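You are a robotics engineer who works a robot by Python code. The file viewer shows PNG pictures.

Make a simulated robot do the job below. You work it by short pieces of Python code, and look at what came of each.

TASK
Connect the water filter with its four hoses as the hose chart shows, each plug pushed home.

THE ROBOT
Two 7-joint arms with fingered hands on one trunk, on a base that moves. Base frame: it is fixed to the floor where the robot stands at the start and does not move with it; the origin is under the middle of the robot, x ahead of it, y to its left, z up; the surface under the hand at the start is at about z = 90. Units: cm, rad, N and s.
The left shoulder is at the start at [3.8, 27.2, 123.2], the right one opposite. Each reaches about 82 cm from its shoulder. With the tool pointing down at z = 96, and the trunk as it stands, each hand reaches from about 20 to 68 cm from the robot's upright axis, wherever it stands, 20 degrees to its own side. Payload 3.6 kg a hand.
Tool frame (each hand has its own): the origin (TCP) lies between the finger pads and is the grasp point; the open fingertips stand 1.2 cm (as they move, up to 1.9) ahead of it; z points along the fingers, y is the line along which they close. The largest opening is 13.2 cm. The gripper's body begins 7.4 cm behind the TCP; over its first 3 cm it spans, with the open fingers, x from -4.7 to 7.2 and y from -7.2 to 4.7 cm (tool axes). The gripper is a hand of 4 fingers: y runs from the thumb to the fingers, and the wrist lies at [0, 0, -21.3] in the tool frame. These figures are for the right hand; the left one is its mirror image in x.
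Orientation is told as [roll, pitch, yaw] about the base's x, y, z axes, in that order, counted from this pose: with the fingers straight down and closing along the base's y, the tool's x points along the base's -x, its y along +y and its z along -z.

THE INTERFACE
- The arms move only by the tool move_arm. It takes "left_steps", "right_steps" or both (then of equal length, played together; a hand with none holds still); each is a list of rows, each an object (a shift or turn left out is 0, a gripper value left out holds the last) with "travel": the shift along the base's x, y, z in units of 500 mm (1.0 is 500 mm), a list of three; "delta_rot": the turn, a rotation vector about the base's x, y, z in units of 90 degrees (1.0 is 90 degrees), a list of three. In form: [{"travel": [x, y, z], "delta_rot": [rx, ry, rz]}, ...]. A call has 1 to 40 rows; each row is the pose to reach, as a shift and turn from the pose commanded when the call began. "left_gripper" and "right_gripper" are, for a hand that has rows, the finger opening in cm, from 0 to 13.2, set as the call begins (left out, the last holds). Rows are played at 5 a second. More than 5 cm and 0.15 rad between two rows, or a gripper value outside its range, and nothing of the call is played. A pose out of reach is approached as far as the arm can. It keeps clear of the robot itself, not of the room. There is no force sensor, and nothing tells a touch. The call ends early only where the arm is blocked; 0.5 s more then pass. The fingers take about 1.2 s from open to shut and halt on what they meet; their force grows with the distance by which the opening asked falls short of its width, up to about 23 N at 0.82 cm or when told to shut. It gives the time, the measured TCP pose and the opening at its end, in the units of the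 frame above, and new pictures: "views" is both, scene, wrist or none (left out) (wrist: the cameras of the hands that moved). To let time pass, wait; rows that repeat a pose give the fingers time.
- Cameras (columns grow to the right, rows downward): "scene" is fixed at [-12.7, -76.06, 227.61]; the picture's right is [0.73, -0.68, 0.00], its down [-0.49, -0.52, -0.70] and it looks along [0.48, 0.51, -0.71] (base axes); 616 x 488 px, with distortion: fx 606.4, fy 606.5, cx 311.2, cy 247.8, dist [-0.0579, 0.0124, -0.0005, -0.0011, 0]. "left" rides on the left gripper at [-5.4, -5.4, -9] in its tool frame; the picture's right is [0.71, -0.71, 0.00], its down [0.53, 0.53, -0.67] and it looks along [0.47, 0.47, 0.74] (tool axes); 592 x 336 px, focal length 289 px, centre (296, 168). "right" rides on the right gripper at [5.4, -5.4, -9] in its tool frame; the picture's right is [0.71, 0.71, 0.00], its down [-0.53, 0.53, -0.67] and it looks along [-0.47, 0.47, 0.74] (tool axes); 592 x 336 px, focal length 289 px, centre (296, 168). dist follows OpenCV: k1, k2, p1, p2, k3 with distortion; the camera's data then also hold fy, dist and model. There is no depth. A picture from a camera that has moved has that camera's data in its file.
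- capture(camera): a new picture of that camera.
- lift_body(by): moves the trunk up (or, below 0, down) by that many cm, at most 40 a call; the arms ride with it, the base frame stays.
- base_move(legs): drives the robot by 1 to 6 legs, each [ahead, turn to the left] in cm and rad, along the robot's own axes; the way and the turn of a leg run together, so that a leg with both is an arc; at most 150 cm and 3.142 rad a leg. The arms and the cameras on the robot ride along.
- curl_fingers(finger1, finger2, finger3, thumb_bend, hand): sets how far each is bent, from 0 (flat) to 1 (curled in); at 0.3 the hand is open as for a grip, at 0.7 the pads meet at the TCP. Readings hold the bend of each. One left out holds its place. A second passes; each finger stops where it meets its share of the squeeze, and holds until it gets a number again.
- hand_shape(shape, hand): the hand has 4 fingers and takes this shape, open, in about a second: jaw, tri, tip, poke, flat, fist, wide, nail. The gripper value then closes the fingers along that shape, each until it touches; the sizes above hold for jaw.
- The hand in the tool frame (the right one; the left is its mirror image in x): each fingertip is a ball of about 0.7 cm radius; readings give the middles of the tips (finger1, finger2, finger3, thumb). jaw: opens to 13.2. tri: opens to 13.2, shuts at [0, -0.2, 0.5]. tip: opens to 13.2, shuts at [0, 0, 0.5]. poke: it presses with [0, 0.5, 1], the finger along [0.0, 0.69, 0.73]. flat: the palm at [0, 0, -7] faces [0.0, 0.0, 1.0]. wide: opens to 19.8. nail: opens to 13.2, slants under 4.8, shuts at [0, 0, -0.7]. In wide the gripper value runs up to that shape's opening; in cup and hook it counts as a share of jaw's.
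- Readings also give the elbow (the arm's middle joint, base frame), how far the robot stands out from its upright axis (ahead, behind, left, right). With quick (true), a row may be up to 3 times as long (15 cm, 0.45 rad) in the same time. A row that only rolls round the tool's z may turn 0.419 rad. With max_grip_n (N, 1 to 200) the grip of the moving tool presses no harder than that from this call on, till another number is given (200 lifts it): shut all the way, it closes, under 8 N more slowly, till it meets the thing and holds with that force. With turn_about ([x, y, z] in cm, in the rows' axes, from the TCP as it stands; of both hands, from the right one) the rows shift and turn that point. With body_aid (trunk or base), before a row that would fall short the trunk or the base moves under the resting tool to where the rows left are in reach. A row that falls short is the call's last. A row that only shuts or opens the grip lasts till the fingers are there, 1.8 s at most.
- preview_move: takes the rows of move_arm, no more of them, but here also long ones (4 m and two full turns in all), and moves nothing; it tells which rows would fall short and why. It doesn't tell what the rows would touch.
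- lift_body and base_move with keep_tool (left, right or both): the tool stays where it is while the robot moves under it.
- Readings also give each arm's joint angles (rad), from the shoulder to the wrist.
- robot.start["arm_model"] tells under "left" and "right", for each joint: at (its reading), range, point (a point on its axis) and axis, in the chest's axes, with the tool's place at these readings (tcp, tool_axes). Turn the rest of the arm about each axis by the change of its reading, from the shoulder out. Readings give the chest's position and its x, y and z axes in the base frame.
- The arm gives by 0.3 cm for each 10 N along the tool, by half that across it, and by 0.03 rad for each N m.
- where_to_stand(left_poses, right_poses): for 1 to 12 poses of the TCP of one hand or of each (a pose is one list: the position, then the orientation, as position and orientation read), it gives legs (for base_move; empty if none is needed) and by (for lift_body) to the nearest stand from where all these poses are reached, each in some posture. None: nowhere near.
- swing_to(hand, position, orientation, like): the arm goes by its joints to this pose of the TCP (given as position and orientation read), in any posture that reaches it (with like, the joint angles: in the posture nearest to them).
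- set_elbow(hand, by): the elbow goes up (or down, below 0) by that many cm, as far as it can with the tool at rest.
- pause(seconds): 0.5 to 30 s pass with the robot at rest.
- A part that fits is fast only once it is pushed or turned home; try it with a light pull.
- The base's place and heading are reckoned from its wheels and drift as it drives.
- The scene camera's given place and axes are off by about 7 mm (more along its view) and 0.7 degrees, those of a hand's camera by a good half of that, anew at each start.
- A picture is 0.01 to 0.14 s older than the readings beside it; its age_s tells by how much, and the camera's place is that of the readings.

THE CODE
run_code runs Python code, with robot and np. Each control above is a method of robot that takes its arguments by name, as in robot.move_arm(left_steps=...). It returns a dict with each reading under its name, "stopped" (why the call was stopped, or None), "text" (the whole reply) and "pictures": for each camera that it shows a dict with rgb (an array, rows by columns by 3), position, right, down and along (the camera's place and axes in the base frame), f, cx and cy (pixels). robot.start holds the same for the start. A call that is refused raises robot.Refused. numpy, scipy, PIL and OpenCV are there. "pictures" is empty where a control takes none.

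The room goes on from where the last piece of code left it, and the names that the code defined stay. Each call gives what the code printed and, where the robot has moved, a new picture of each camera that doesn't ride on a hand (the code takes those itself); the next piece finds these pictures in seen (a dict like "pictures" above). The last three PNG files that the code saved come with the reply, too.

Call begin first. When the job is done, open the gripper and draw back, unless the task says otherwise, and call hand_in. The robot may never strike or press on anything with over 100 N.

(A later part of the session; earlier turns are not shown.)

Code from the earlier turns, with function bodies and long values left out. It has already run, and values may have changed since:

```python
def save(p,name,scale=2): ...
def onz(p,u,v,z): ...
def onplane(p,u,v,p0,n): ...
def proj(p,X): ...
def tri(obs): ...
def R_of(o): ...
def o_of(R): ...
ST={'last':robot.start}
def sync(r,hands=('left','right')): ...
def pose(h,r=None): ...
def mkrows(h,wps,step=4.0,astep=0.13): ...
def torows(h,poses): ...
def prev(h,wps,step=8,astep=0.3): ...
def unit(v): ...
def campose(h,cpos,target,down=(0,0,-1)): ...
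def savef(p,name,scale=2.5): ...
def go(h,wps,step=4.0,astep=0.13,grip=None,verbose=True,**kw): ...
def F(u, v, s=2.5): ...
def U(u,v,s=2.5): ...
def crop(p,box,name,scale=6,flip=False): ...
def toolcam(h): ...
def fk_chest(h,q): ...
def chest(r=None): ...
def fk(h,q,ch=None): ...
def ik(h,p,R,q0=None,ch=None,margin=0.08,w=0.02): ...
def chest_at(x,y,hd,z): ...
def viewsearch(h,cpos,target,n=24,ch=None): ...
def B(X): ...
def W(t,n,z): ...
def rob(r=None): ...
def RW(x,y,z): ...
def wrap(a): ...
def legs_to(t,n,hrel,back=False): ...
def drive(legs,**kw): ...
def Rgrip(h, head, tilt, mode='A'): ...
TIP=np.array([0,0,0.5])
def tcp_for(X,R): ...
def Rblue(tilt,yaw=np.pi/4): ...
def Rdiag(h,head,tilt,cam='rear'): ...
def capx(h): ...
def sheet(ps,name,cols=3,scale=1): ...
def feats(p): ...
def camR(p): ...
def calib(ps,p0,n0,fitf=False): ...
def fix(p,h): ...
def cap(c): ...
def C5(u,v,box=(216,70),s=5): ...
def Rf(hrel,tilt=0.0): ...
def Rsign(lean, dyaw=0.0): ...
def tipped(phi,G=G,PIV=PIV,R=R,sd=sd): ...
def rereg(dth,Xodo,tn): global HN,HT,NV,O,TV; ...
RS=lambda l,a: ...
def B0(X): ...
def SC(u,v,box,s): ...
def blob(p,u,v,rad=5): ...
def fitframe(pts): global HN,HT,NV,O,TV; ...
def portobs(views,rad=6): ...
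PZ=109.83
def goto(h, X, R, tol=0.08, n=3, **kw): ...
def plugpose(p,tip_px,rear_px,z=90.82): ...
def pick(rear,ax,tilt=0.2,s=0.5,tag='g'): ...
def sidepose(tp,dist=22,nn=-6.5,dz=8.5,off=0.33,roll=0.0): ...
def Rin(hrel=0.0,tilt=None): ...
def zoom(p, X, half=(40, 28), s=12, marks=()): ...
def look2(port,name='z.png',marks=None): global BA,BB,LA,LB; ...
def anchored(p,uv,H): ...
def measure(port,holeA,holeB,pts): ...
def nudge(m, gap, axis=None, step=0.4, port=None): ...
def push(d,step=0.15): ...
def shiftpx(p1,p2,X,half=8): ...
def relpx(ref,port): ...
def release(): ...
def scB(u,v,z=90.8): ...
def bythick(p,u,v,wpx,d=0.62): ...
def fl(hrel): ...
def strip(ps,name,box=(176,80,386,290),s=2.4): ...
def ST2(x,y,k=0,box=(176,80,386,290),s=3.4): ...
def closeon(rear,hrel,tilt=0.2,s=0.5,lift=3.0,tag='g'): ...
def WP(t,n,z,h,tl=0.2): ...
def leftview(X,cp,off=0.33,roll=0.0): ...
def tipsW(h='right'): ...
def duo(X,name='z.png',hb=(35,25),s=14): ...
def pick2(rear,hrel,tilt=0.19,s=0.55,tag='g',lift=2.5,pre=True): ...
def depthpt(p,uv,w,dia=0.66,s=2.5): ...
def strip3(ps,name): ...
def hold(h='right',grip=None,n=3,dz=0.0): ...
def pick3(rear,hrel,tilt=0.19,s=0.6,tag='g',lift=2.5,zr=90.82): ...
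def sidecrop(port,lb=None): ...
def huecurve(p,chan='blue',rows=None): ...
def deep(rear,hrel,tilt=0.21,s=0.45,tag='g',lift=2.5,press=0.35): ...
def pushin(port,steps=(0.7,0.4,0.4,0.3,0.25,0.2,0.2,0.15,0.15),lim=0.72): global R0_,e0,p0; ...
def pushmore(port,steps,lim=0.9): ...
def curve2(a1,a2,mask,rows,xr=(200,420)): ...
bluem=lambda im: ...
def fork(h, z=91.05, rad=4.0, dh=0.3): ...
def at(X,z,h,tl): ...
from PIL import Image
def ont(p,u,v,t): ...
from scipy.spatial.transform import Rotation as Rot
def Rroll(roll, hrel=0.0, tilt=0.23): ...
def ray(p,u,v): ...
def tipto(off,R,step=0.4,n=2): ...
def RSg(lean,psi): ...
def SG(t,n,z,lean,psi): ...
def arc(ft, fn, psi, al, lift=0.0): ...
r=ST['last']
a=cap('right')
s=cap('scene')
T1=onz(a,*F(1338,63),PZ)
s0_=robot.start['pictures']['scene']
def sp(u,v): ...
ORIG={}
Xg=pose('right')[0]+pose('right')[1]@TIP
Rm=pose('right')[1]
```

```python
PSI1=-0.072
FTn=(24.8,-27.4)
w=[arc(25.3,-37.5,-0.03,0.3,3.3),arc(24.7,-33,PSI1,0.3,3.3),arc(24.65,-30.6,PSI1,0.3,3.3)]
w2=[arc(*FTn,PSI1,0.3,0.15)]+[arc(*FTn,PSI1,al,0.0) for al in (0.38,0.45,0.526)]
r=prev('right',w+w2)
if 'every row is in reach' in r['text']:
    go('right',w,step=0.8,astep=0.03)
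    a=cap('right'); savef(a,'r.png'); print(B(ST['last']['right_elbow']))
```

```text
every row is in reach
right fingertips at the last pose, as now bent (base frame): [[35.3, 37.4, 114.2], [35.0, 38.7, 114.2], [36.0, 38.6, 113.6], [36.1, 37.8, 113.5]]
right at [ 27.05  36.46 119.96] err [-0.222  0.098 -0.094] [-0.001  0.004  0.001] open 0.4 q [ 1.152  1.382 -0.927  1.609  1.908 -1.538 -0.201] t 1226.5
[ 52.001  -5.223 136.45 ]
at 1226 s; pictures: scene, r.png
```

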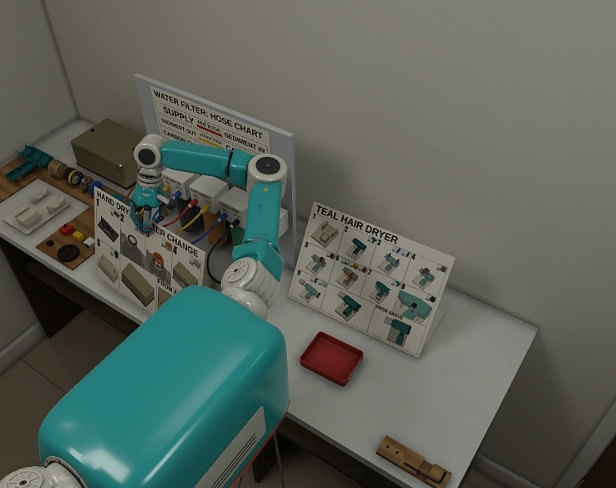

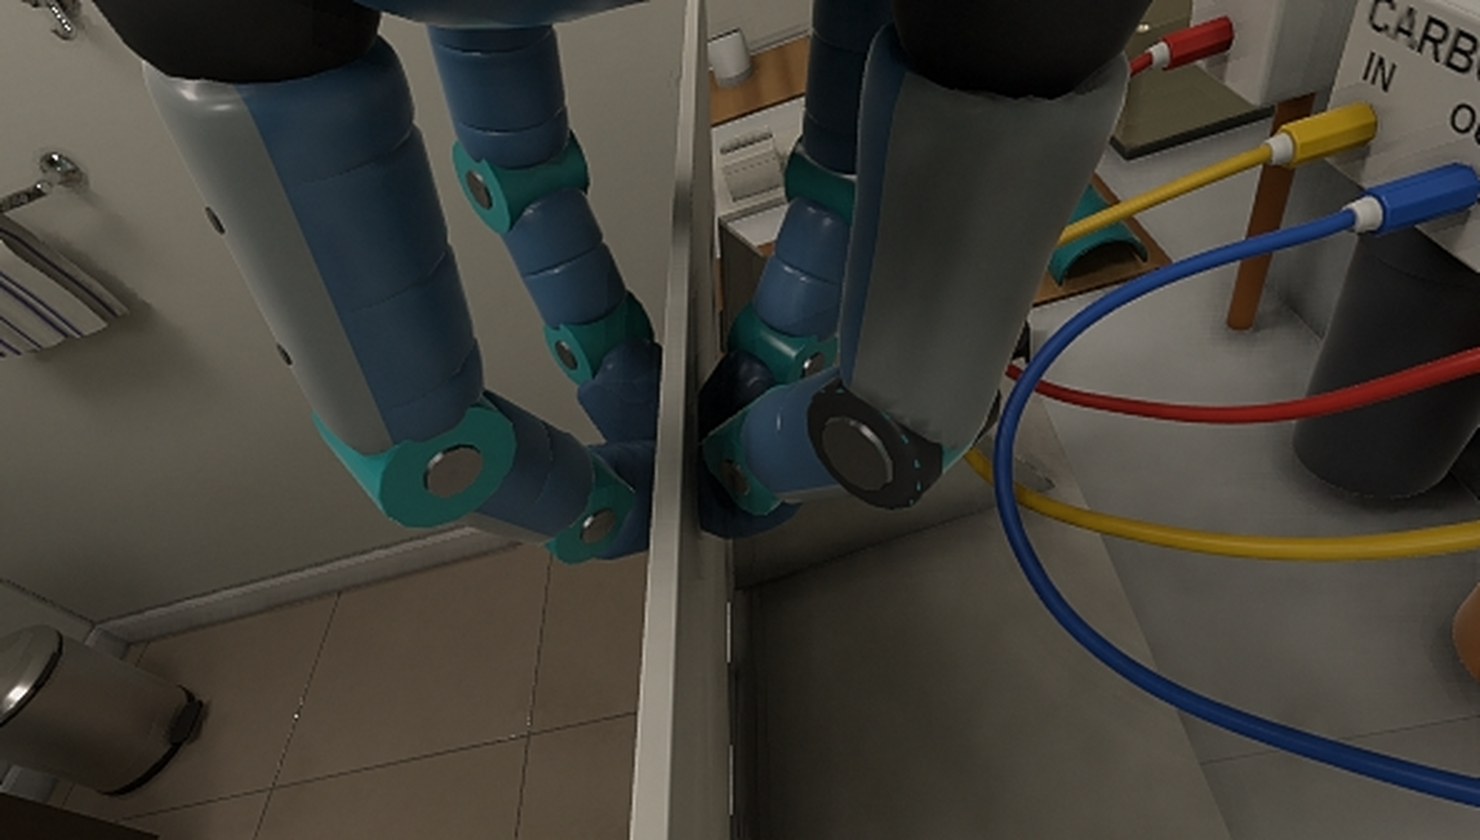

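```python
go('right',w2[:1],step=0.5,astep=0.03)
a=cap('right'); savef(a,'r.png'); print(B(ST['last']['right_elbow']))
s=cap('scene'); Image.fromarray(s['rgb']).crop((60,150,300,380)).resize((1200,1150),Image.BICUBIC).save('s.png')
```

```text
right at [ 30.18  37.06 116.91] err [-0.225  0.028  0.006] [-0.001  0.005  0.001] open 0.4 q [ 1.066  1.41  -0.929  1.567  1.901 -1.492 -0.312] t 1228.8
[ 53.415  -4.251 135.23 ]
at 1229 s; pictures: scene, r.png, s.png
```

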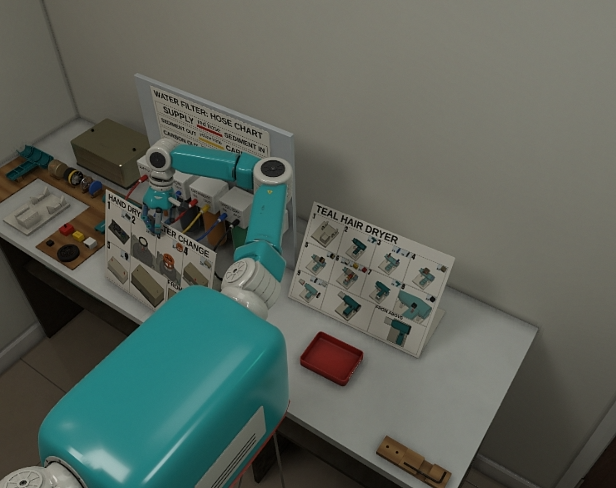

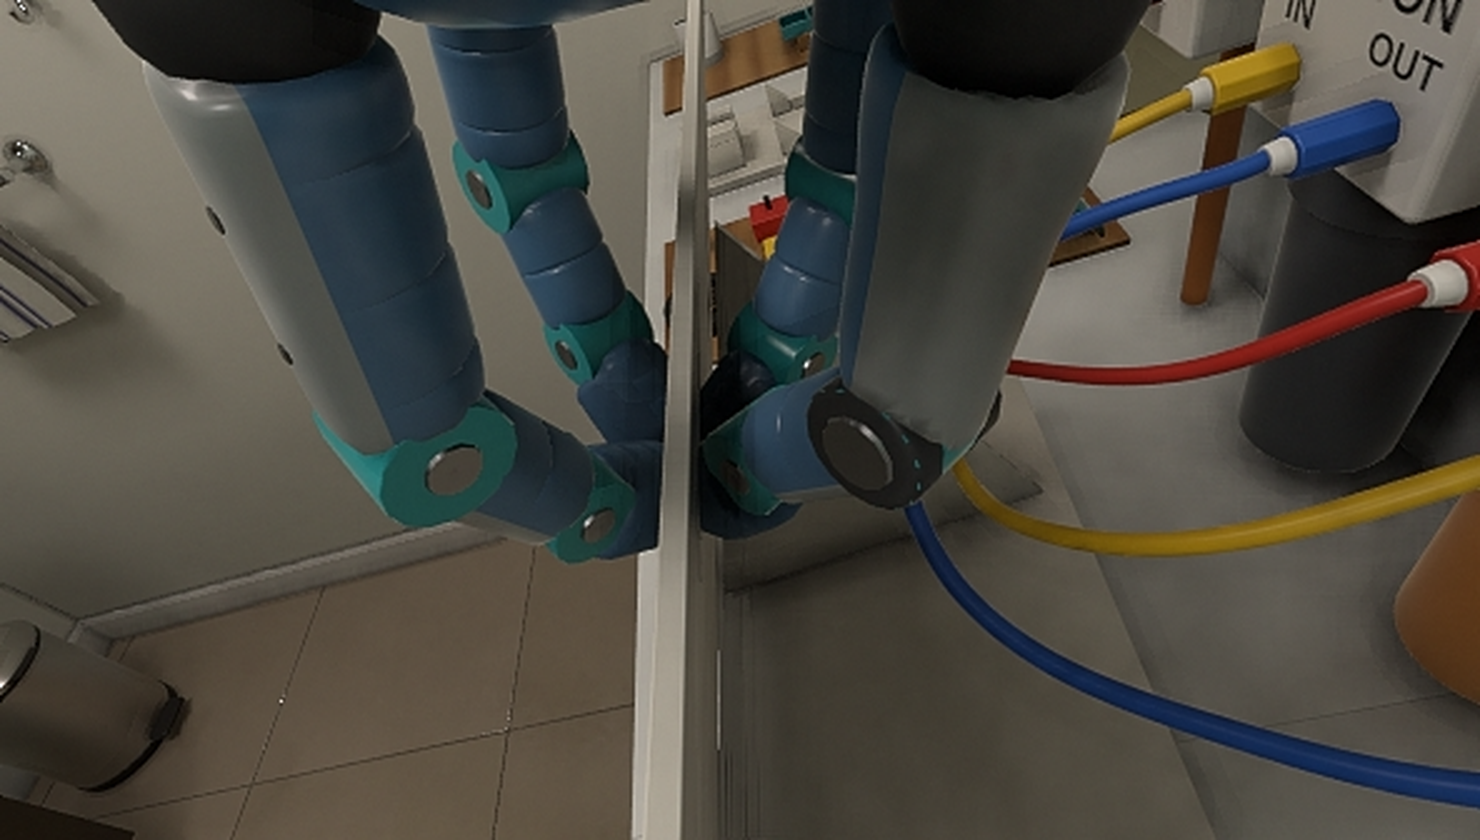

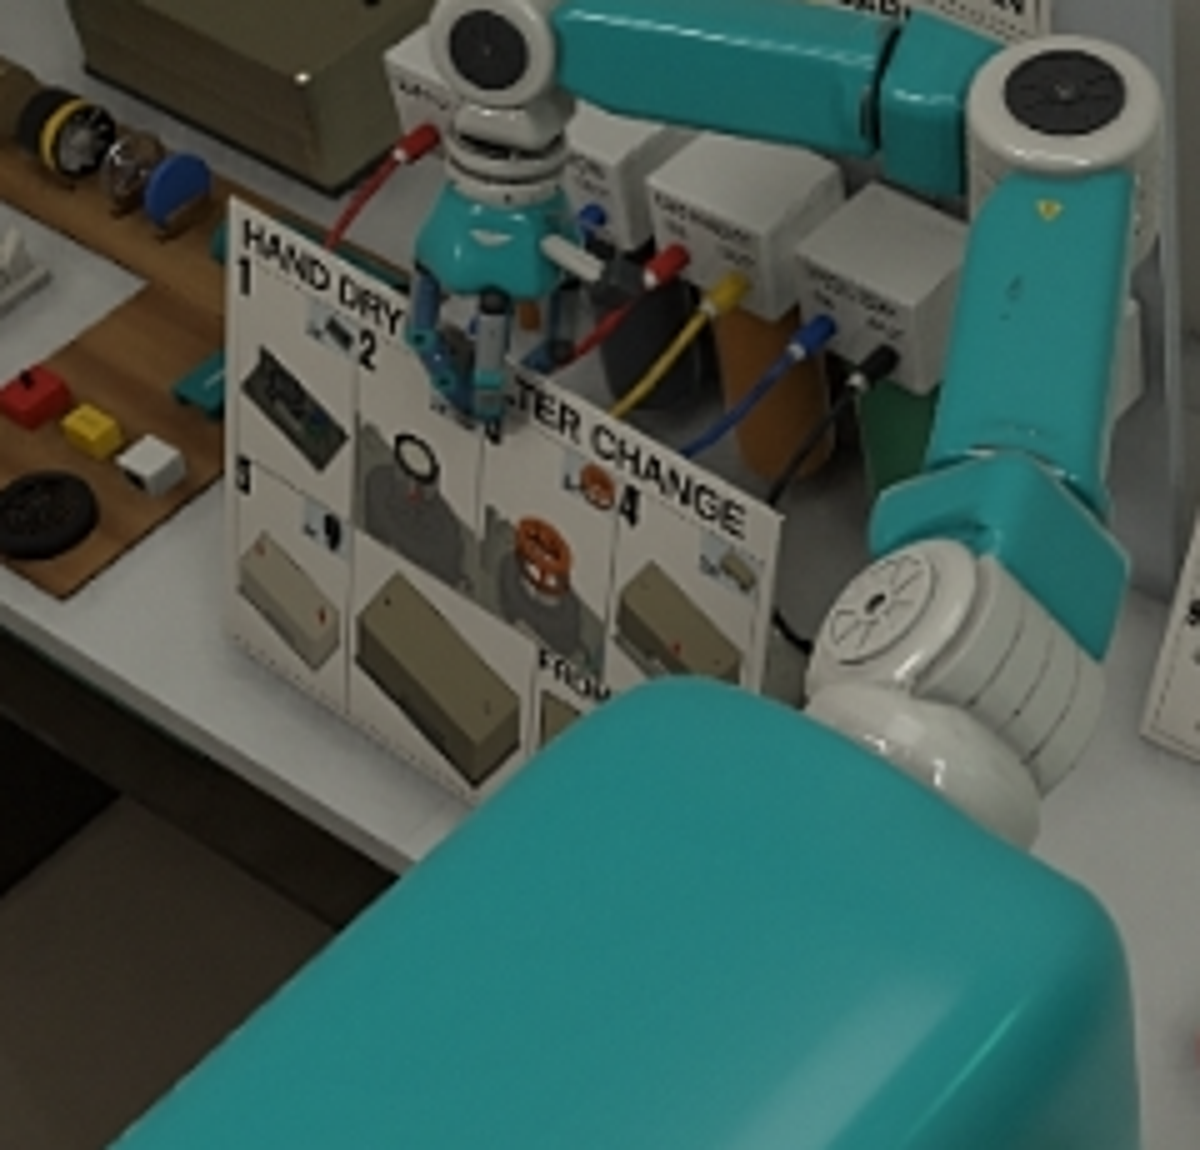

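```python
print('FL',scB(*sp(226,643),90.4).round(2),'edge',scB(*sp(470,808),90.4).round(2))
go('right',[arc(*FTn,PSI1,0.34,-0.05),arc(*FTn,PSI1,0.42,-0.1)],step=0.5,astep=0.02)
a=cap('right'); savef(a,'r.png'); print(B(ST['last']['right_elbow']))
s=cap('scene'); Image.fromarray(s['rgb']).crop((60,150,300,380)).resize((1200,1150),Image.BICUBIC).save('s.png')
```

```text
FL [  4.27 -27.57  90.4 ] edge [ 25.71 -28.52  90.4 ]
right at [ 33.36  37.65 115.48] err [-0.123  0.041  0.005] [ 0.001  0.001 -0.   ] open 0.4 q [ 0.951  1.44  -0.89   1.461  2.007 -1.447 -0.494] t 1230.9
[ 54.7    -3.493 134.75 ]
at 1231 s; pictures: scene, r.png, s.png
```

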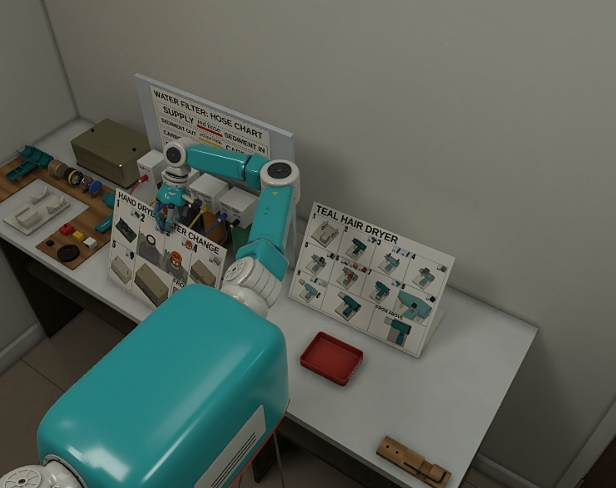

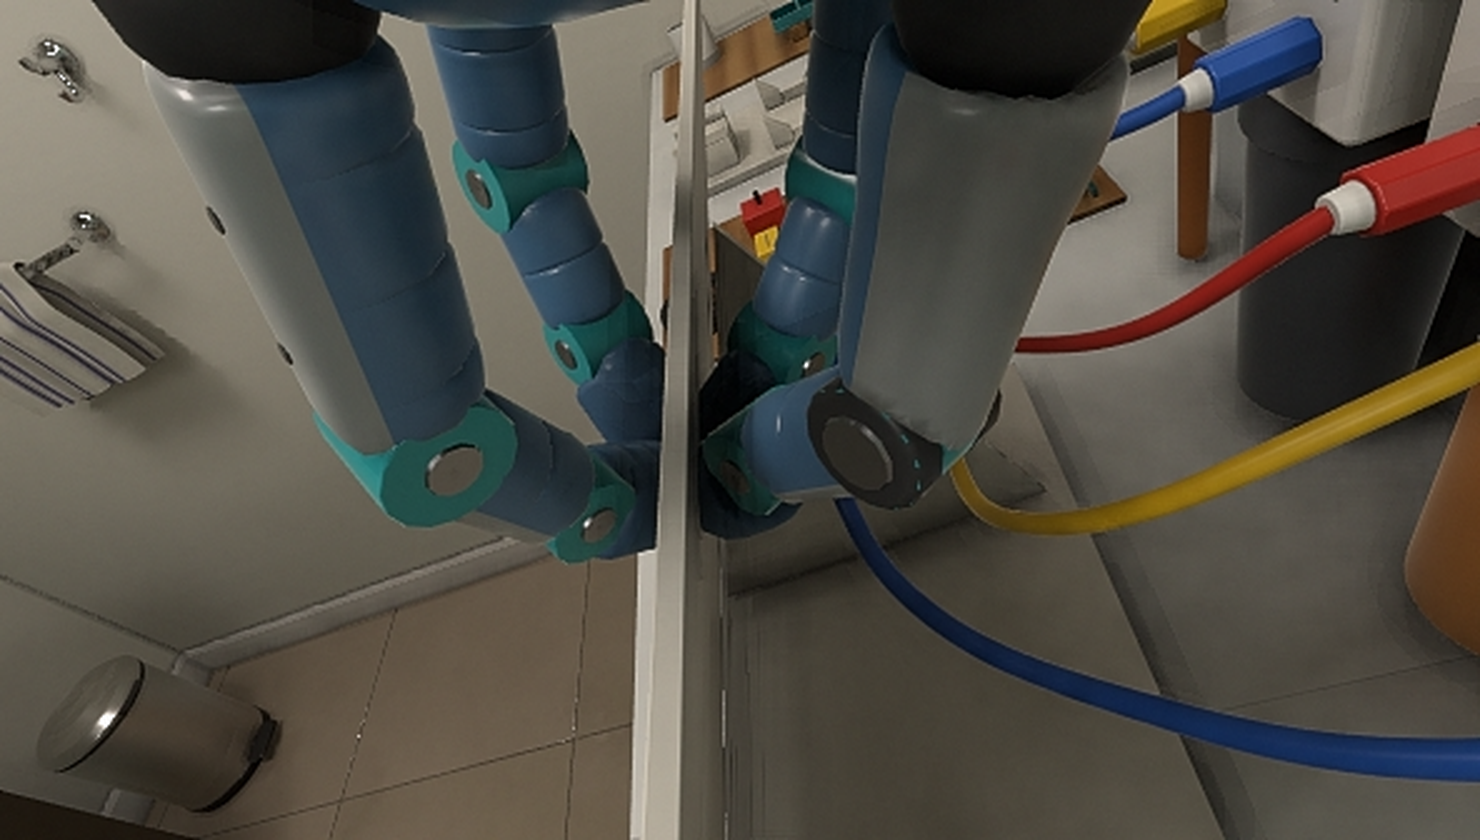

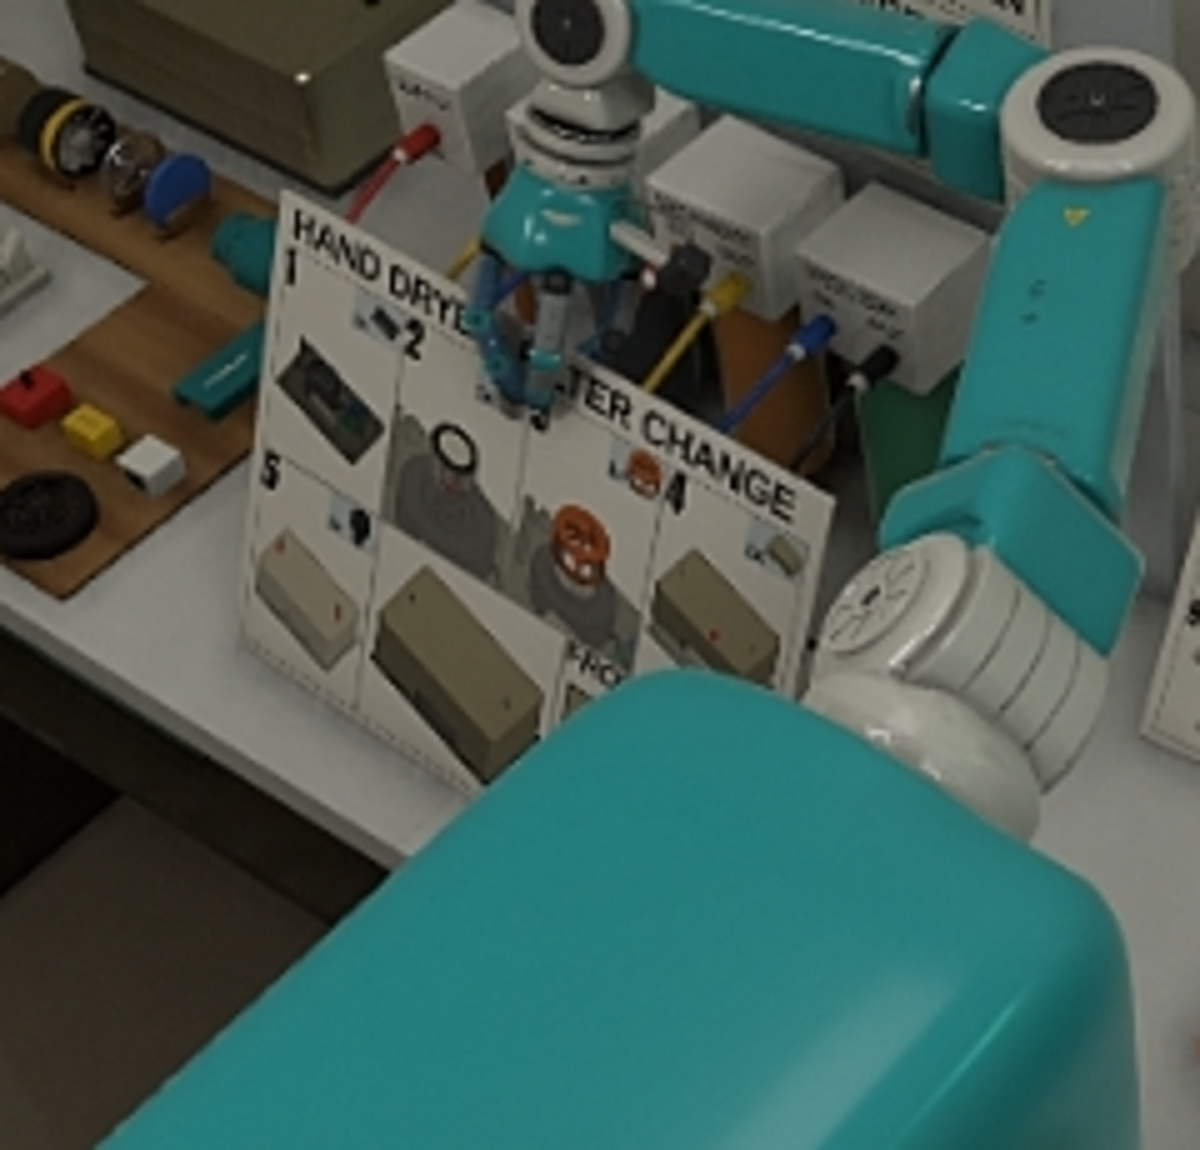

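```python
print('FL',scB(*sp(239,640),90.3).round(2))
FTn=(23.9,-26.5); PSI1=-0.085
go('right',[arc(24.7,-27.3,-0.075,0.42,0.3),arc(*FTn,PSI1,0.43,0.25),arc(*FTn,PSI1,0.45,-0.1),arc(*FTn,PSI1,0.49,-0.1)],step=0.4,astep=0.02)
a=cap('right'); savef(a,'r.png'); print(B(ST['last']['right_elbow']))
s=cap('scene'); Image.fromarray(s['rgb']).crop((60,150,300,380)).resize((1200,1150),Image.BICUBIC).save('s.png')
```

```text
FL [  4.67 -26.91  90.3 ]
right at [ 35.66  38.93 114.53] err [-0.219  0.067 -0.087] [-0.001 -0.004  0.   ] open 0.4 q [ 0.911  1.417 -0.867  1.318  2.061 -1.47  -0.621] t 1233.7
[ 55.089  -3.668 133.72 ]
at 1234 s; pictures: scene, r.png, s.png
```

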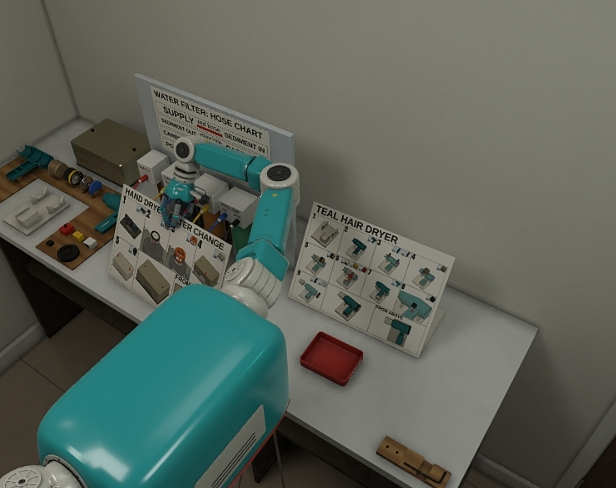

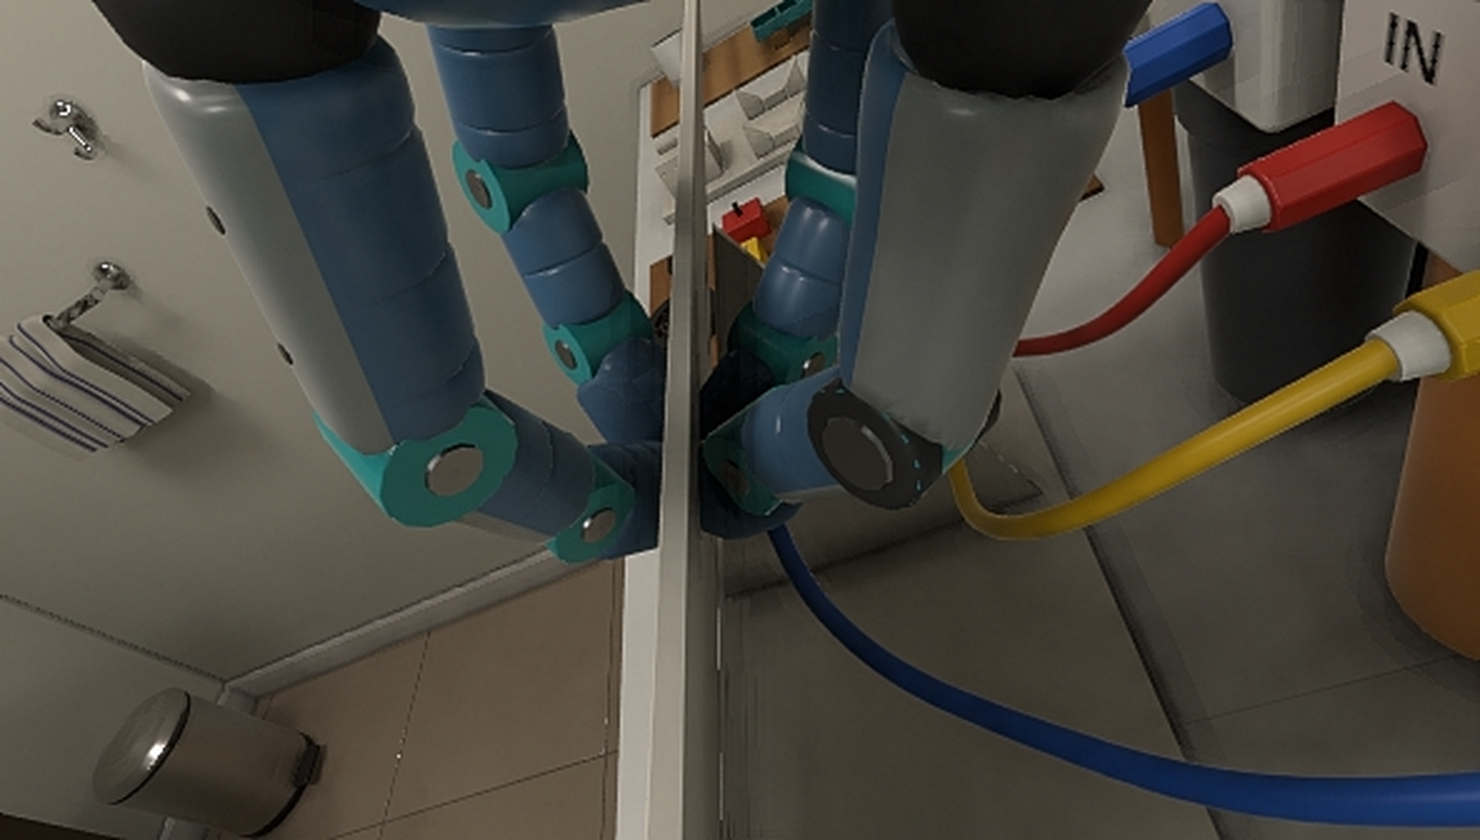

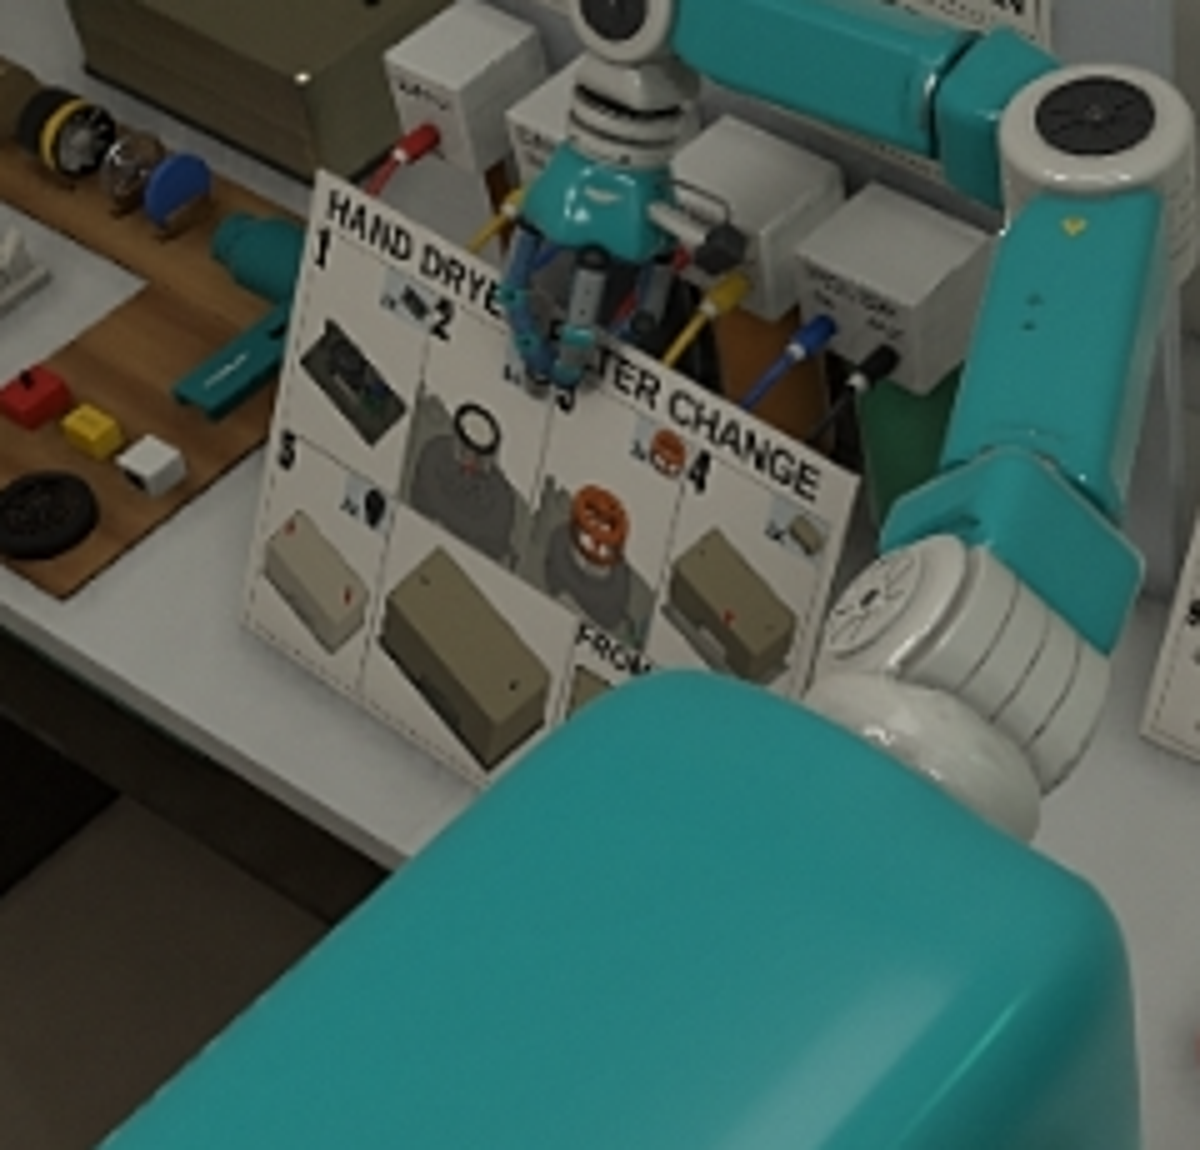

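```python
print('FL',scB(*sp(243,624),90.3).round(2))
r=robot.set_elbow(hand='right',by=3); ST['last']=r; print(r['stopped'],B(r['right_elbow']))
go('right',[arc(*FTn,PSI1,0.53,-0.1),arc(*FTn,PSI1,0.545,0.0)],step=0.3,astep=0.02)
a1=cap('right'); savef(a1,'r1.png'); print(B(ST['last']['right_elbow']))
hold(grip=2.5,n=5)
a=cap('right'); savef(a,'r.png')
s=cap('scene'); Image.fromarray(s['rgb']).crop((60,150,300,380)).resize((1200,1150),Image.BICUBIC).save('s.png')
```

```text
FL [  3.88 -25.85  90.3 ]
None [ 54.634  -3.393 136.72 ]
right at [ 36.83  39.01 114.14] err [-0.362 -0.082  0.182] [ 0.004 -0.     0.003] open 0.41 q [ 1.026  1.459 -1.112  1.251  2.238 -1.407 -0.757] t 1236.5
[ 54.824  -3.536 135.65 ]
at 1238 s; pictures: scene, r1.png, r.png, s.png
```

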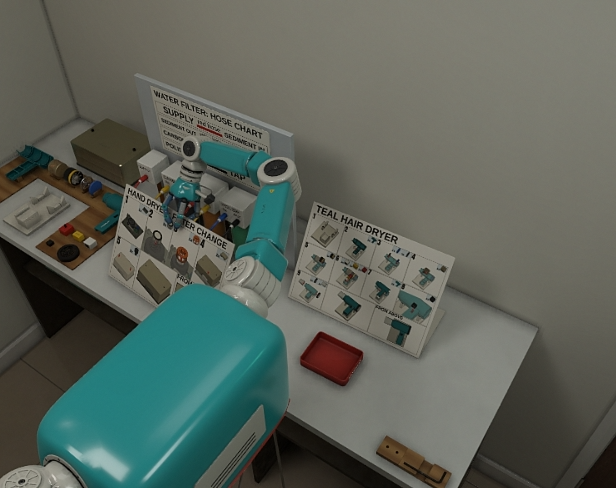

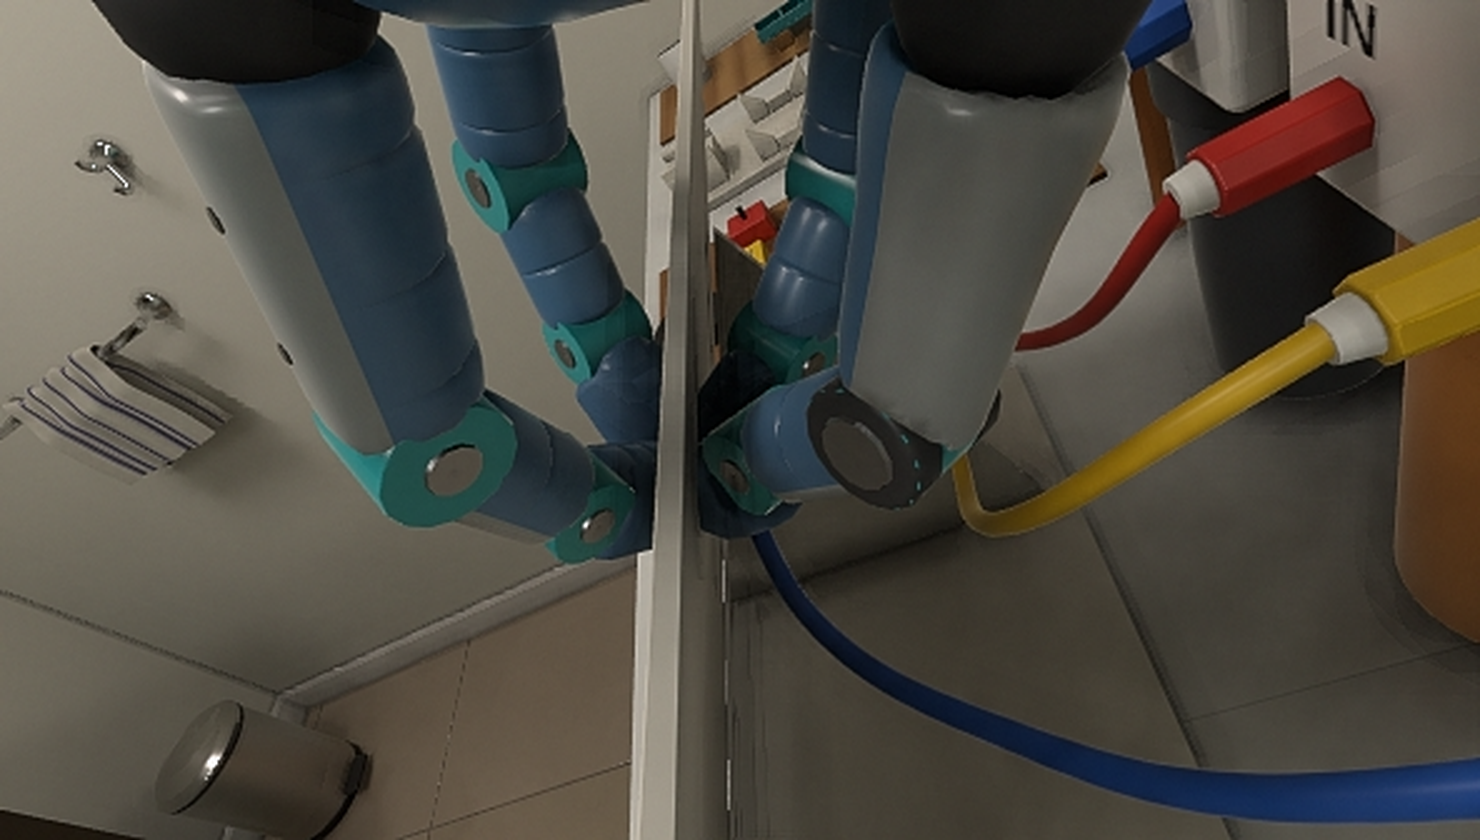

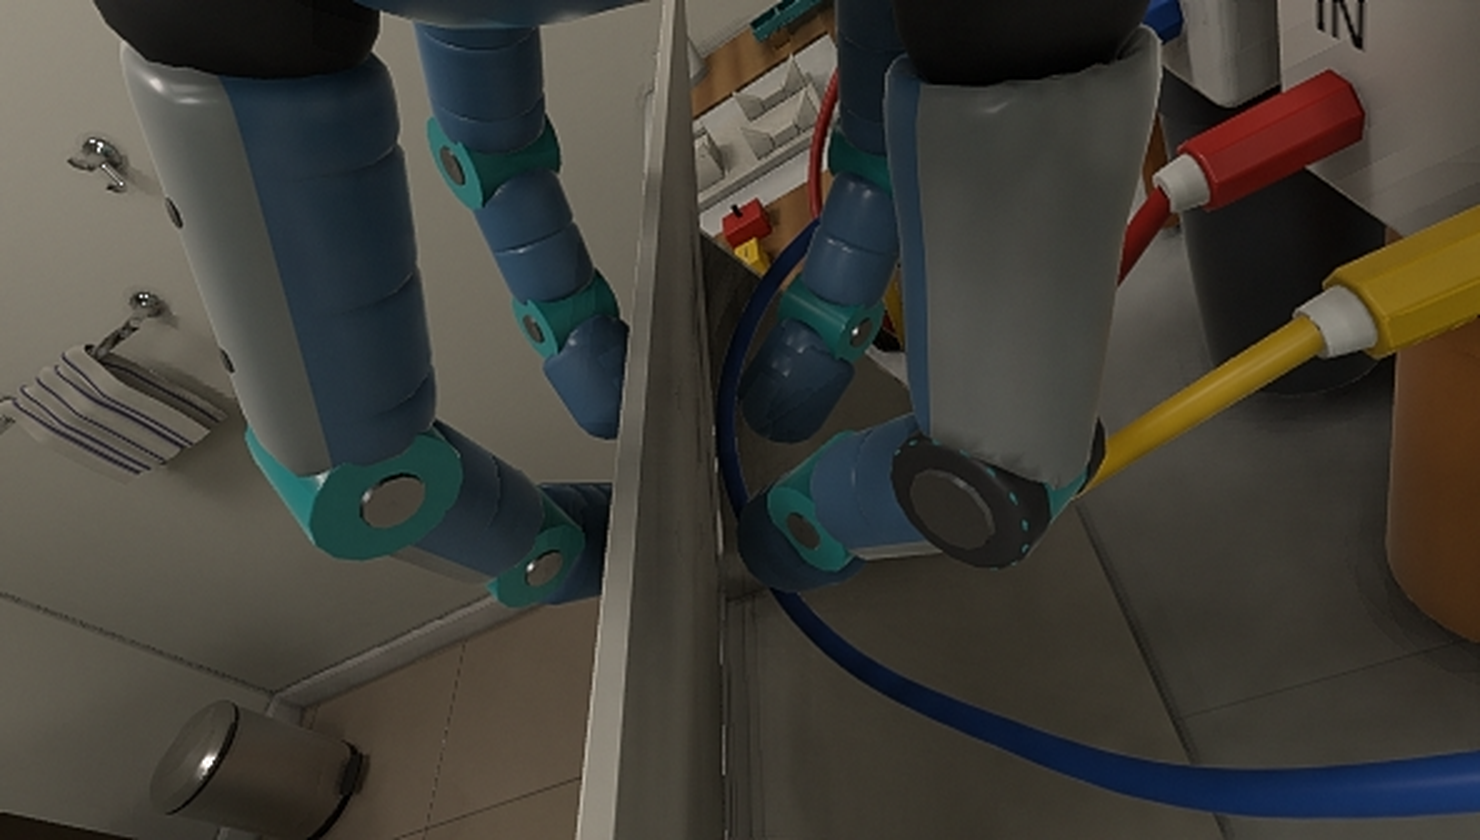

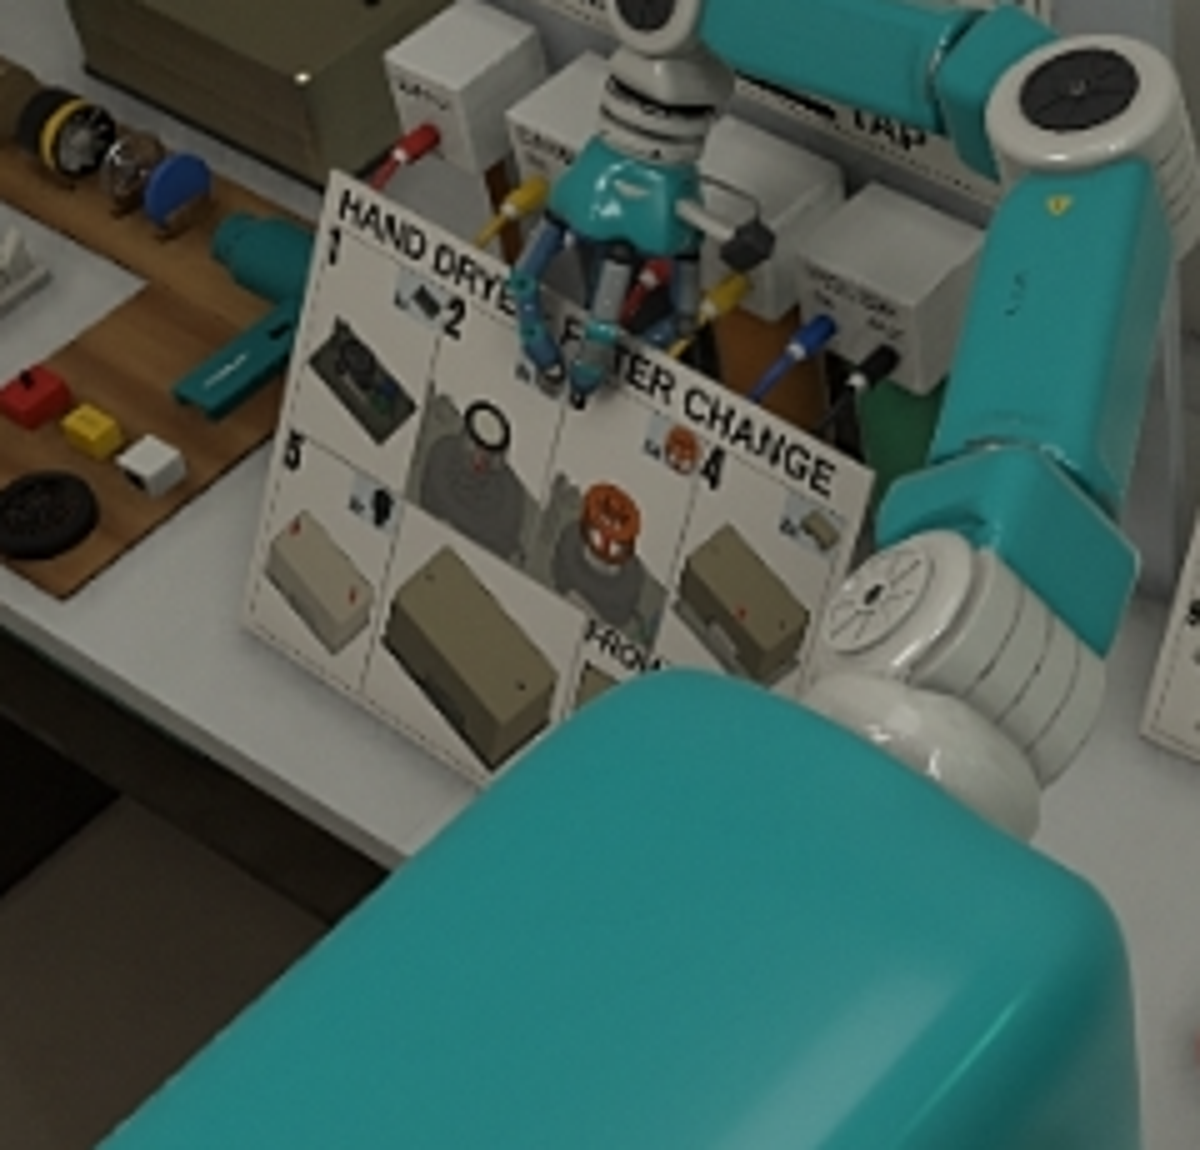

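```python
hold(grip=5.5,n=6)
robot.pause(seconds=2)
a=cap('right'); savef(a,'r.png')
s=cap('scene'); Image.fromarray(s['rgb']).crop((60,150,300,380)).resize((1200,1150),Image.BICUBIC).save('s.png')
```

```text
at 1242 s; pictures: scene, r.png, s.png
```

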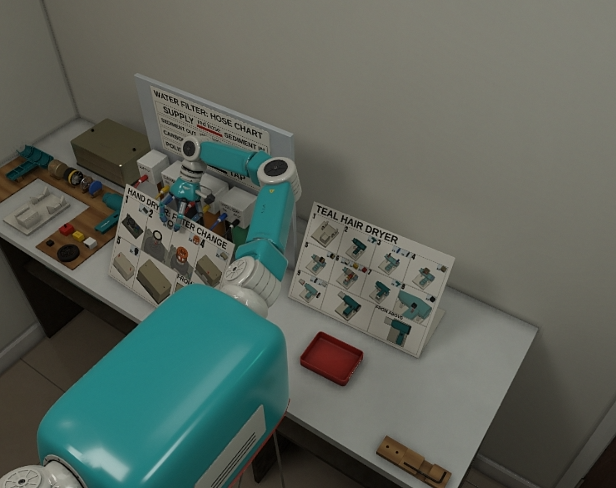

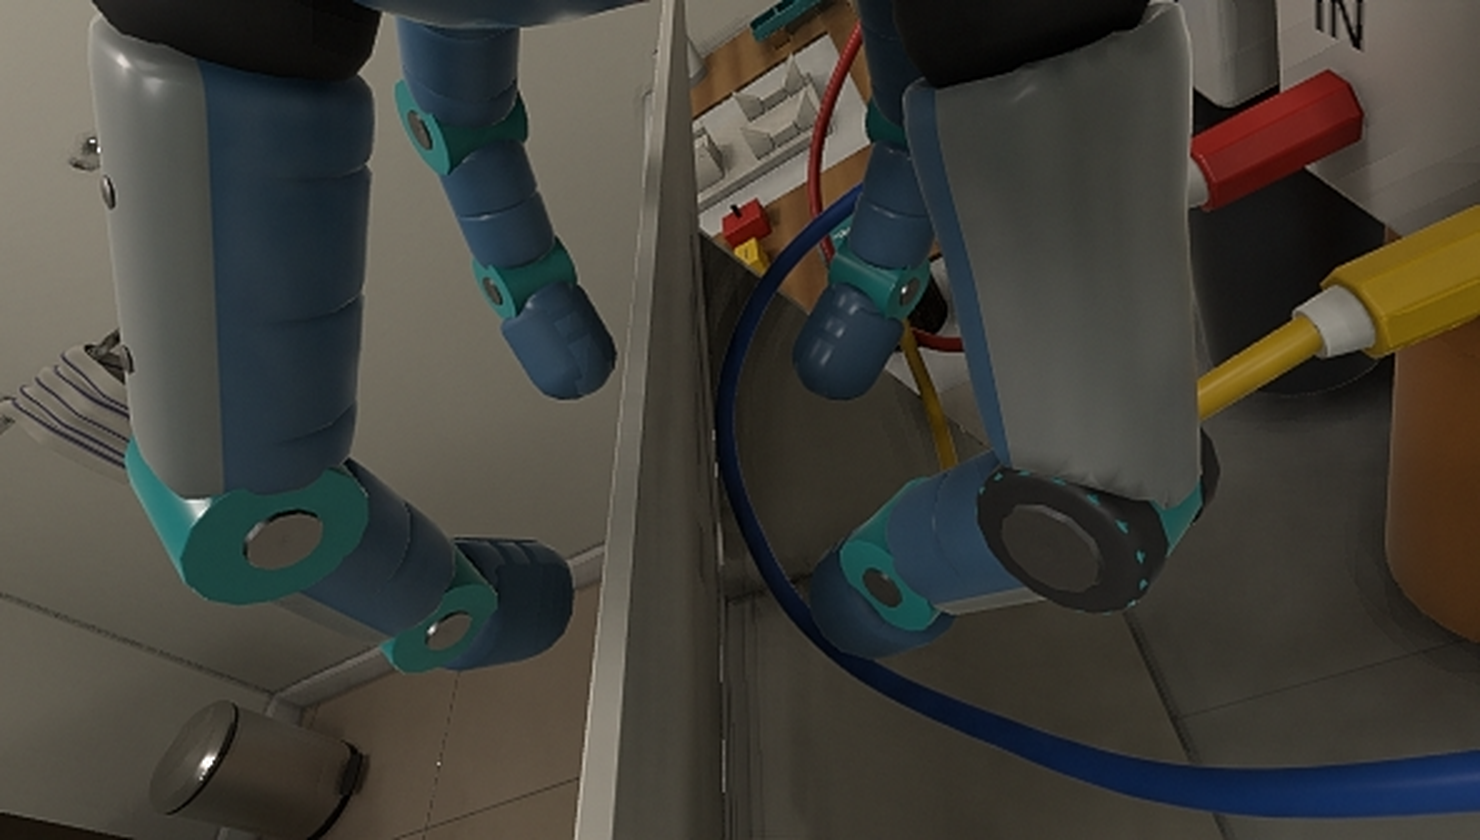

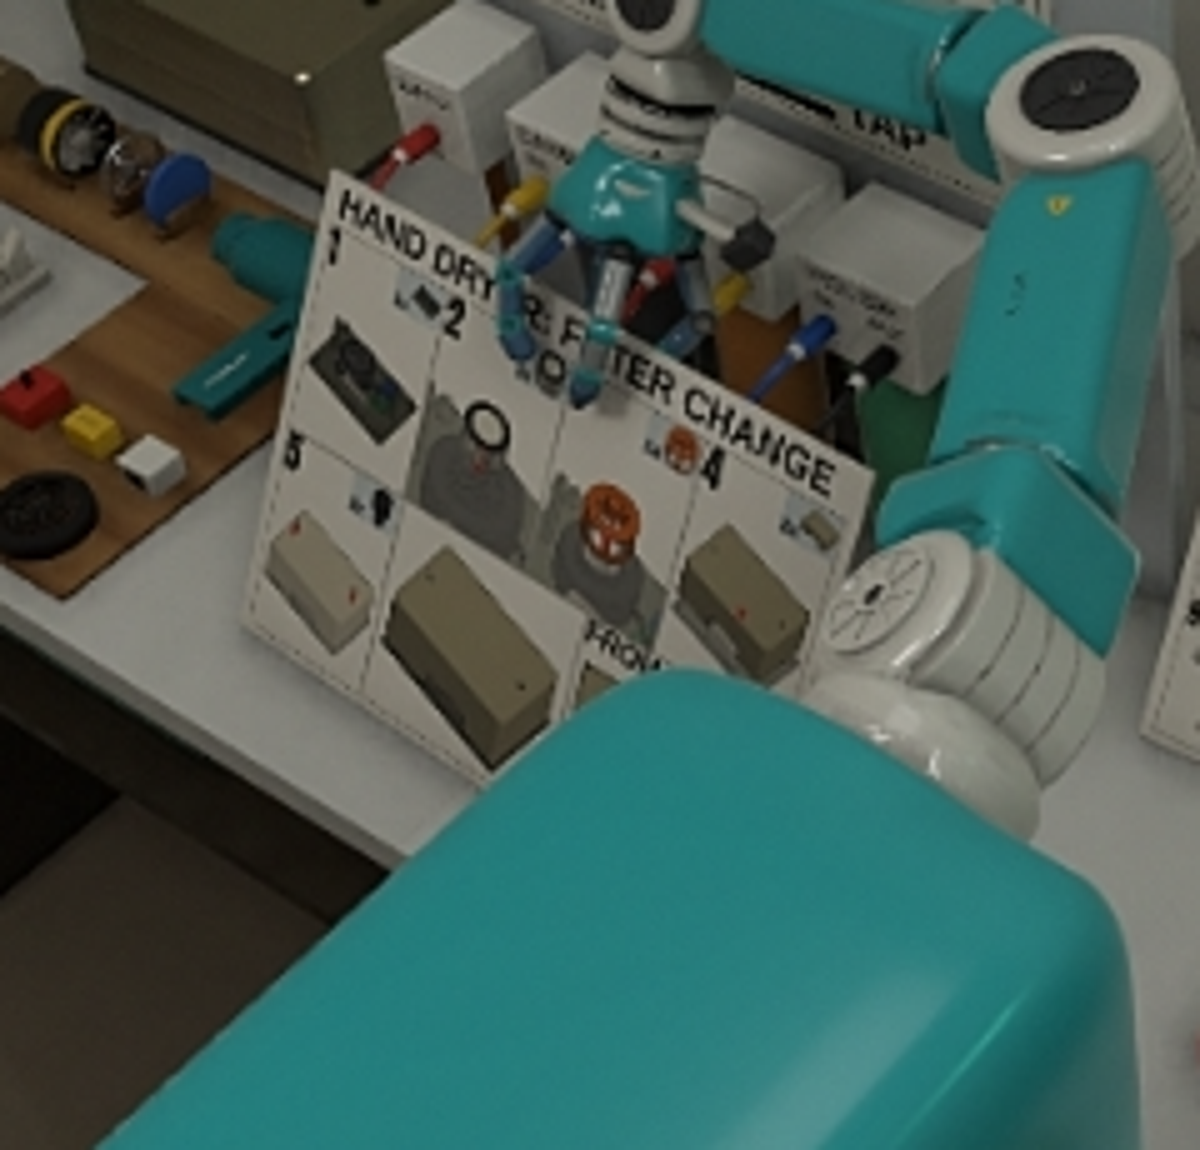

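```python
q=B(pose('right')[0]+pose('right')[1]@TIP); print(q)
u=np.array([np.sin(0.526)*0.085,np.sin(0.526),np.cos(0.526)])
q0=q+np.array([0,-0.25,0.1])
w=[SG(*(q0+2*u),0.5,PSI1),SG(*(q0+4.5*u),0.42,PSI1),SG(*(q0+4.5*u+[0,-1,4]),0.2,PSI1),SG(26,-11,124,0.1,0)]
r=prev('right',w)
if 'every row is in reach' in r['text']:
    go('right',w,step=0.8,astep=0.04)
    print(B(ST['last']['right_elbow']))
    a=cap('right'); savef(a,'r.png')
    s=cap('scene'); Image.fromarray(s['rgb']).crop((60,150,300,380)).resize((1200,1150),Image.BICUBIC).save('s.png')
```

```text
[ 25.022 -12.469 113.581]
every row is in reach
right fingertips at the last pose, as now bent (base frame): [[36.6, 35.7, 124.1], [35.4, 40.3, 124.2], [40.0, 41.6, 123.6], [41.2, 36.9, 123.7]]
right at [ 38.42  38.56 124.44] err [-0.095  0.022 -0.058] [-0.001 -0.001 -0.   ] open 5.44 q [ 1.367  1.503 -1.161  1.422  1.859 -1.684 -0.518] t 1246.0
[ 54.534  -4.835 141.15 ]
at 1246 s; pictures: scene, r.png, s.png
```

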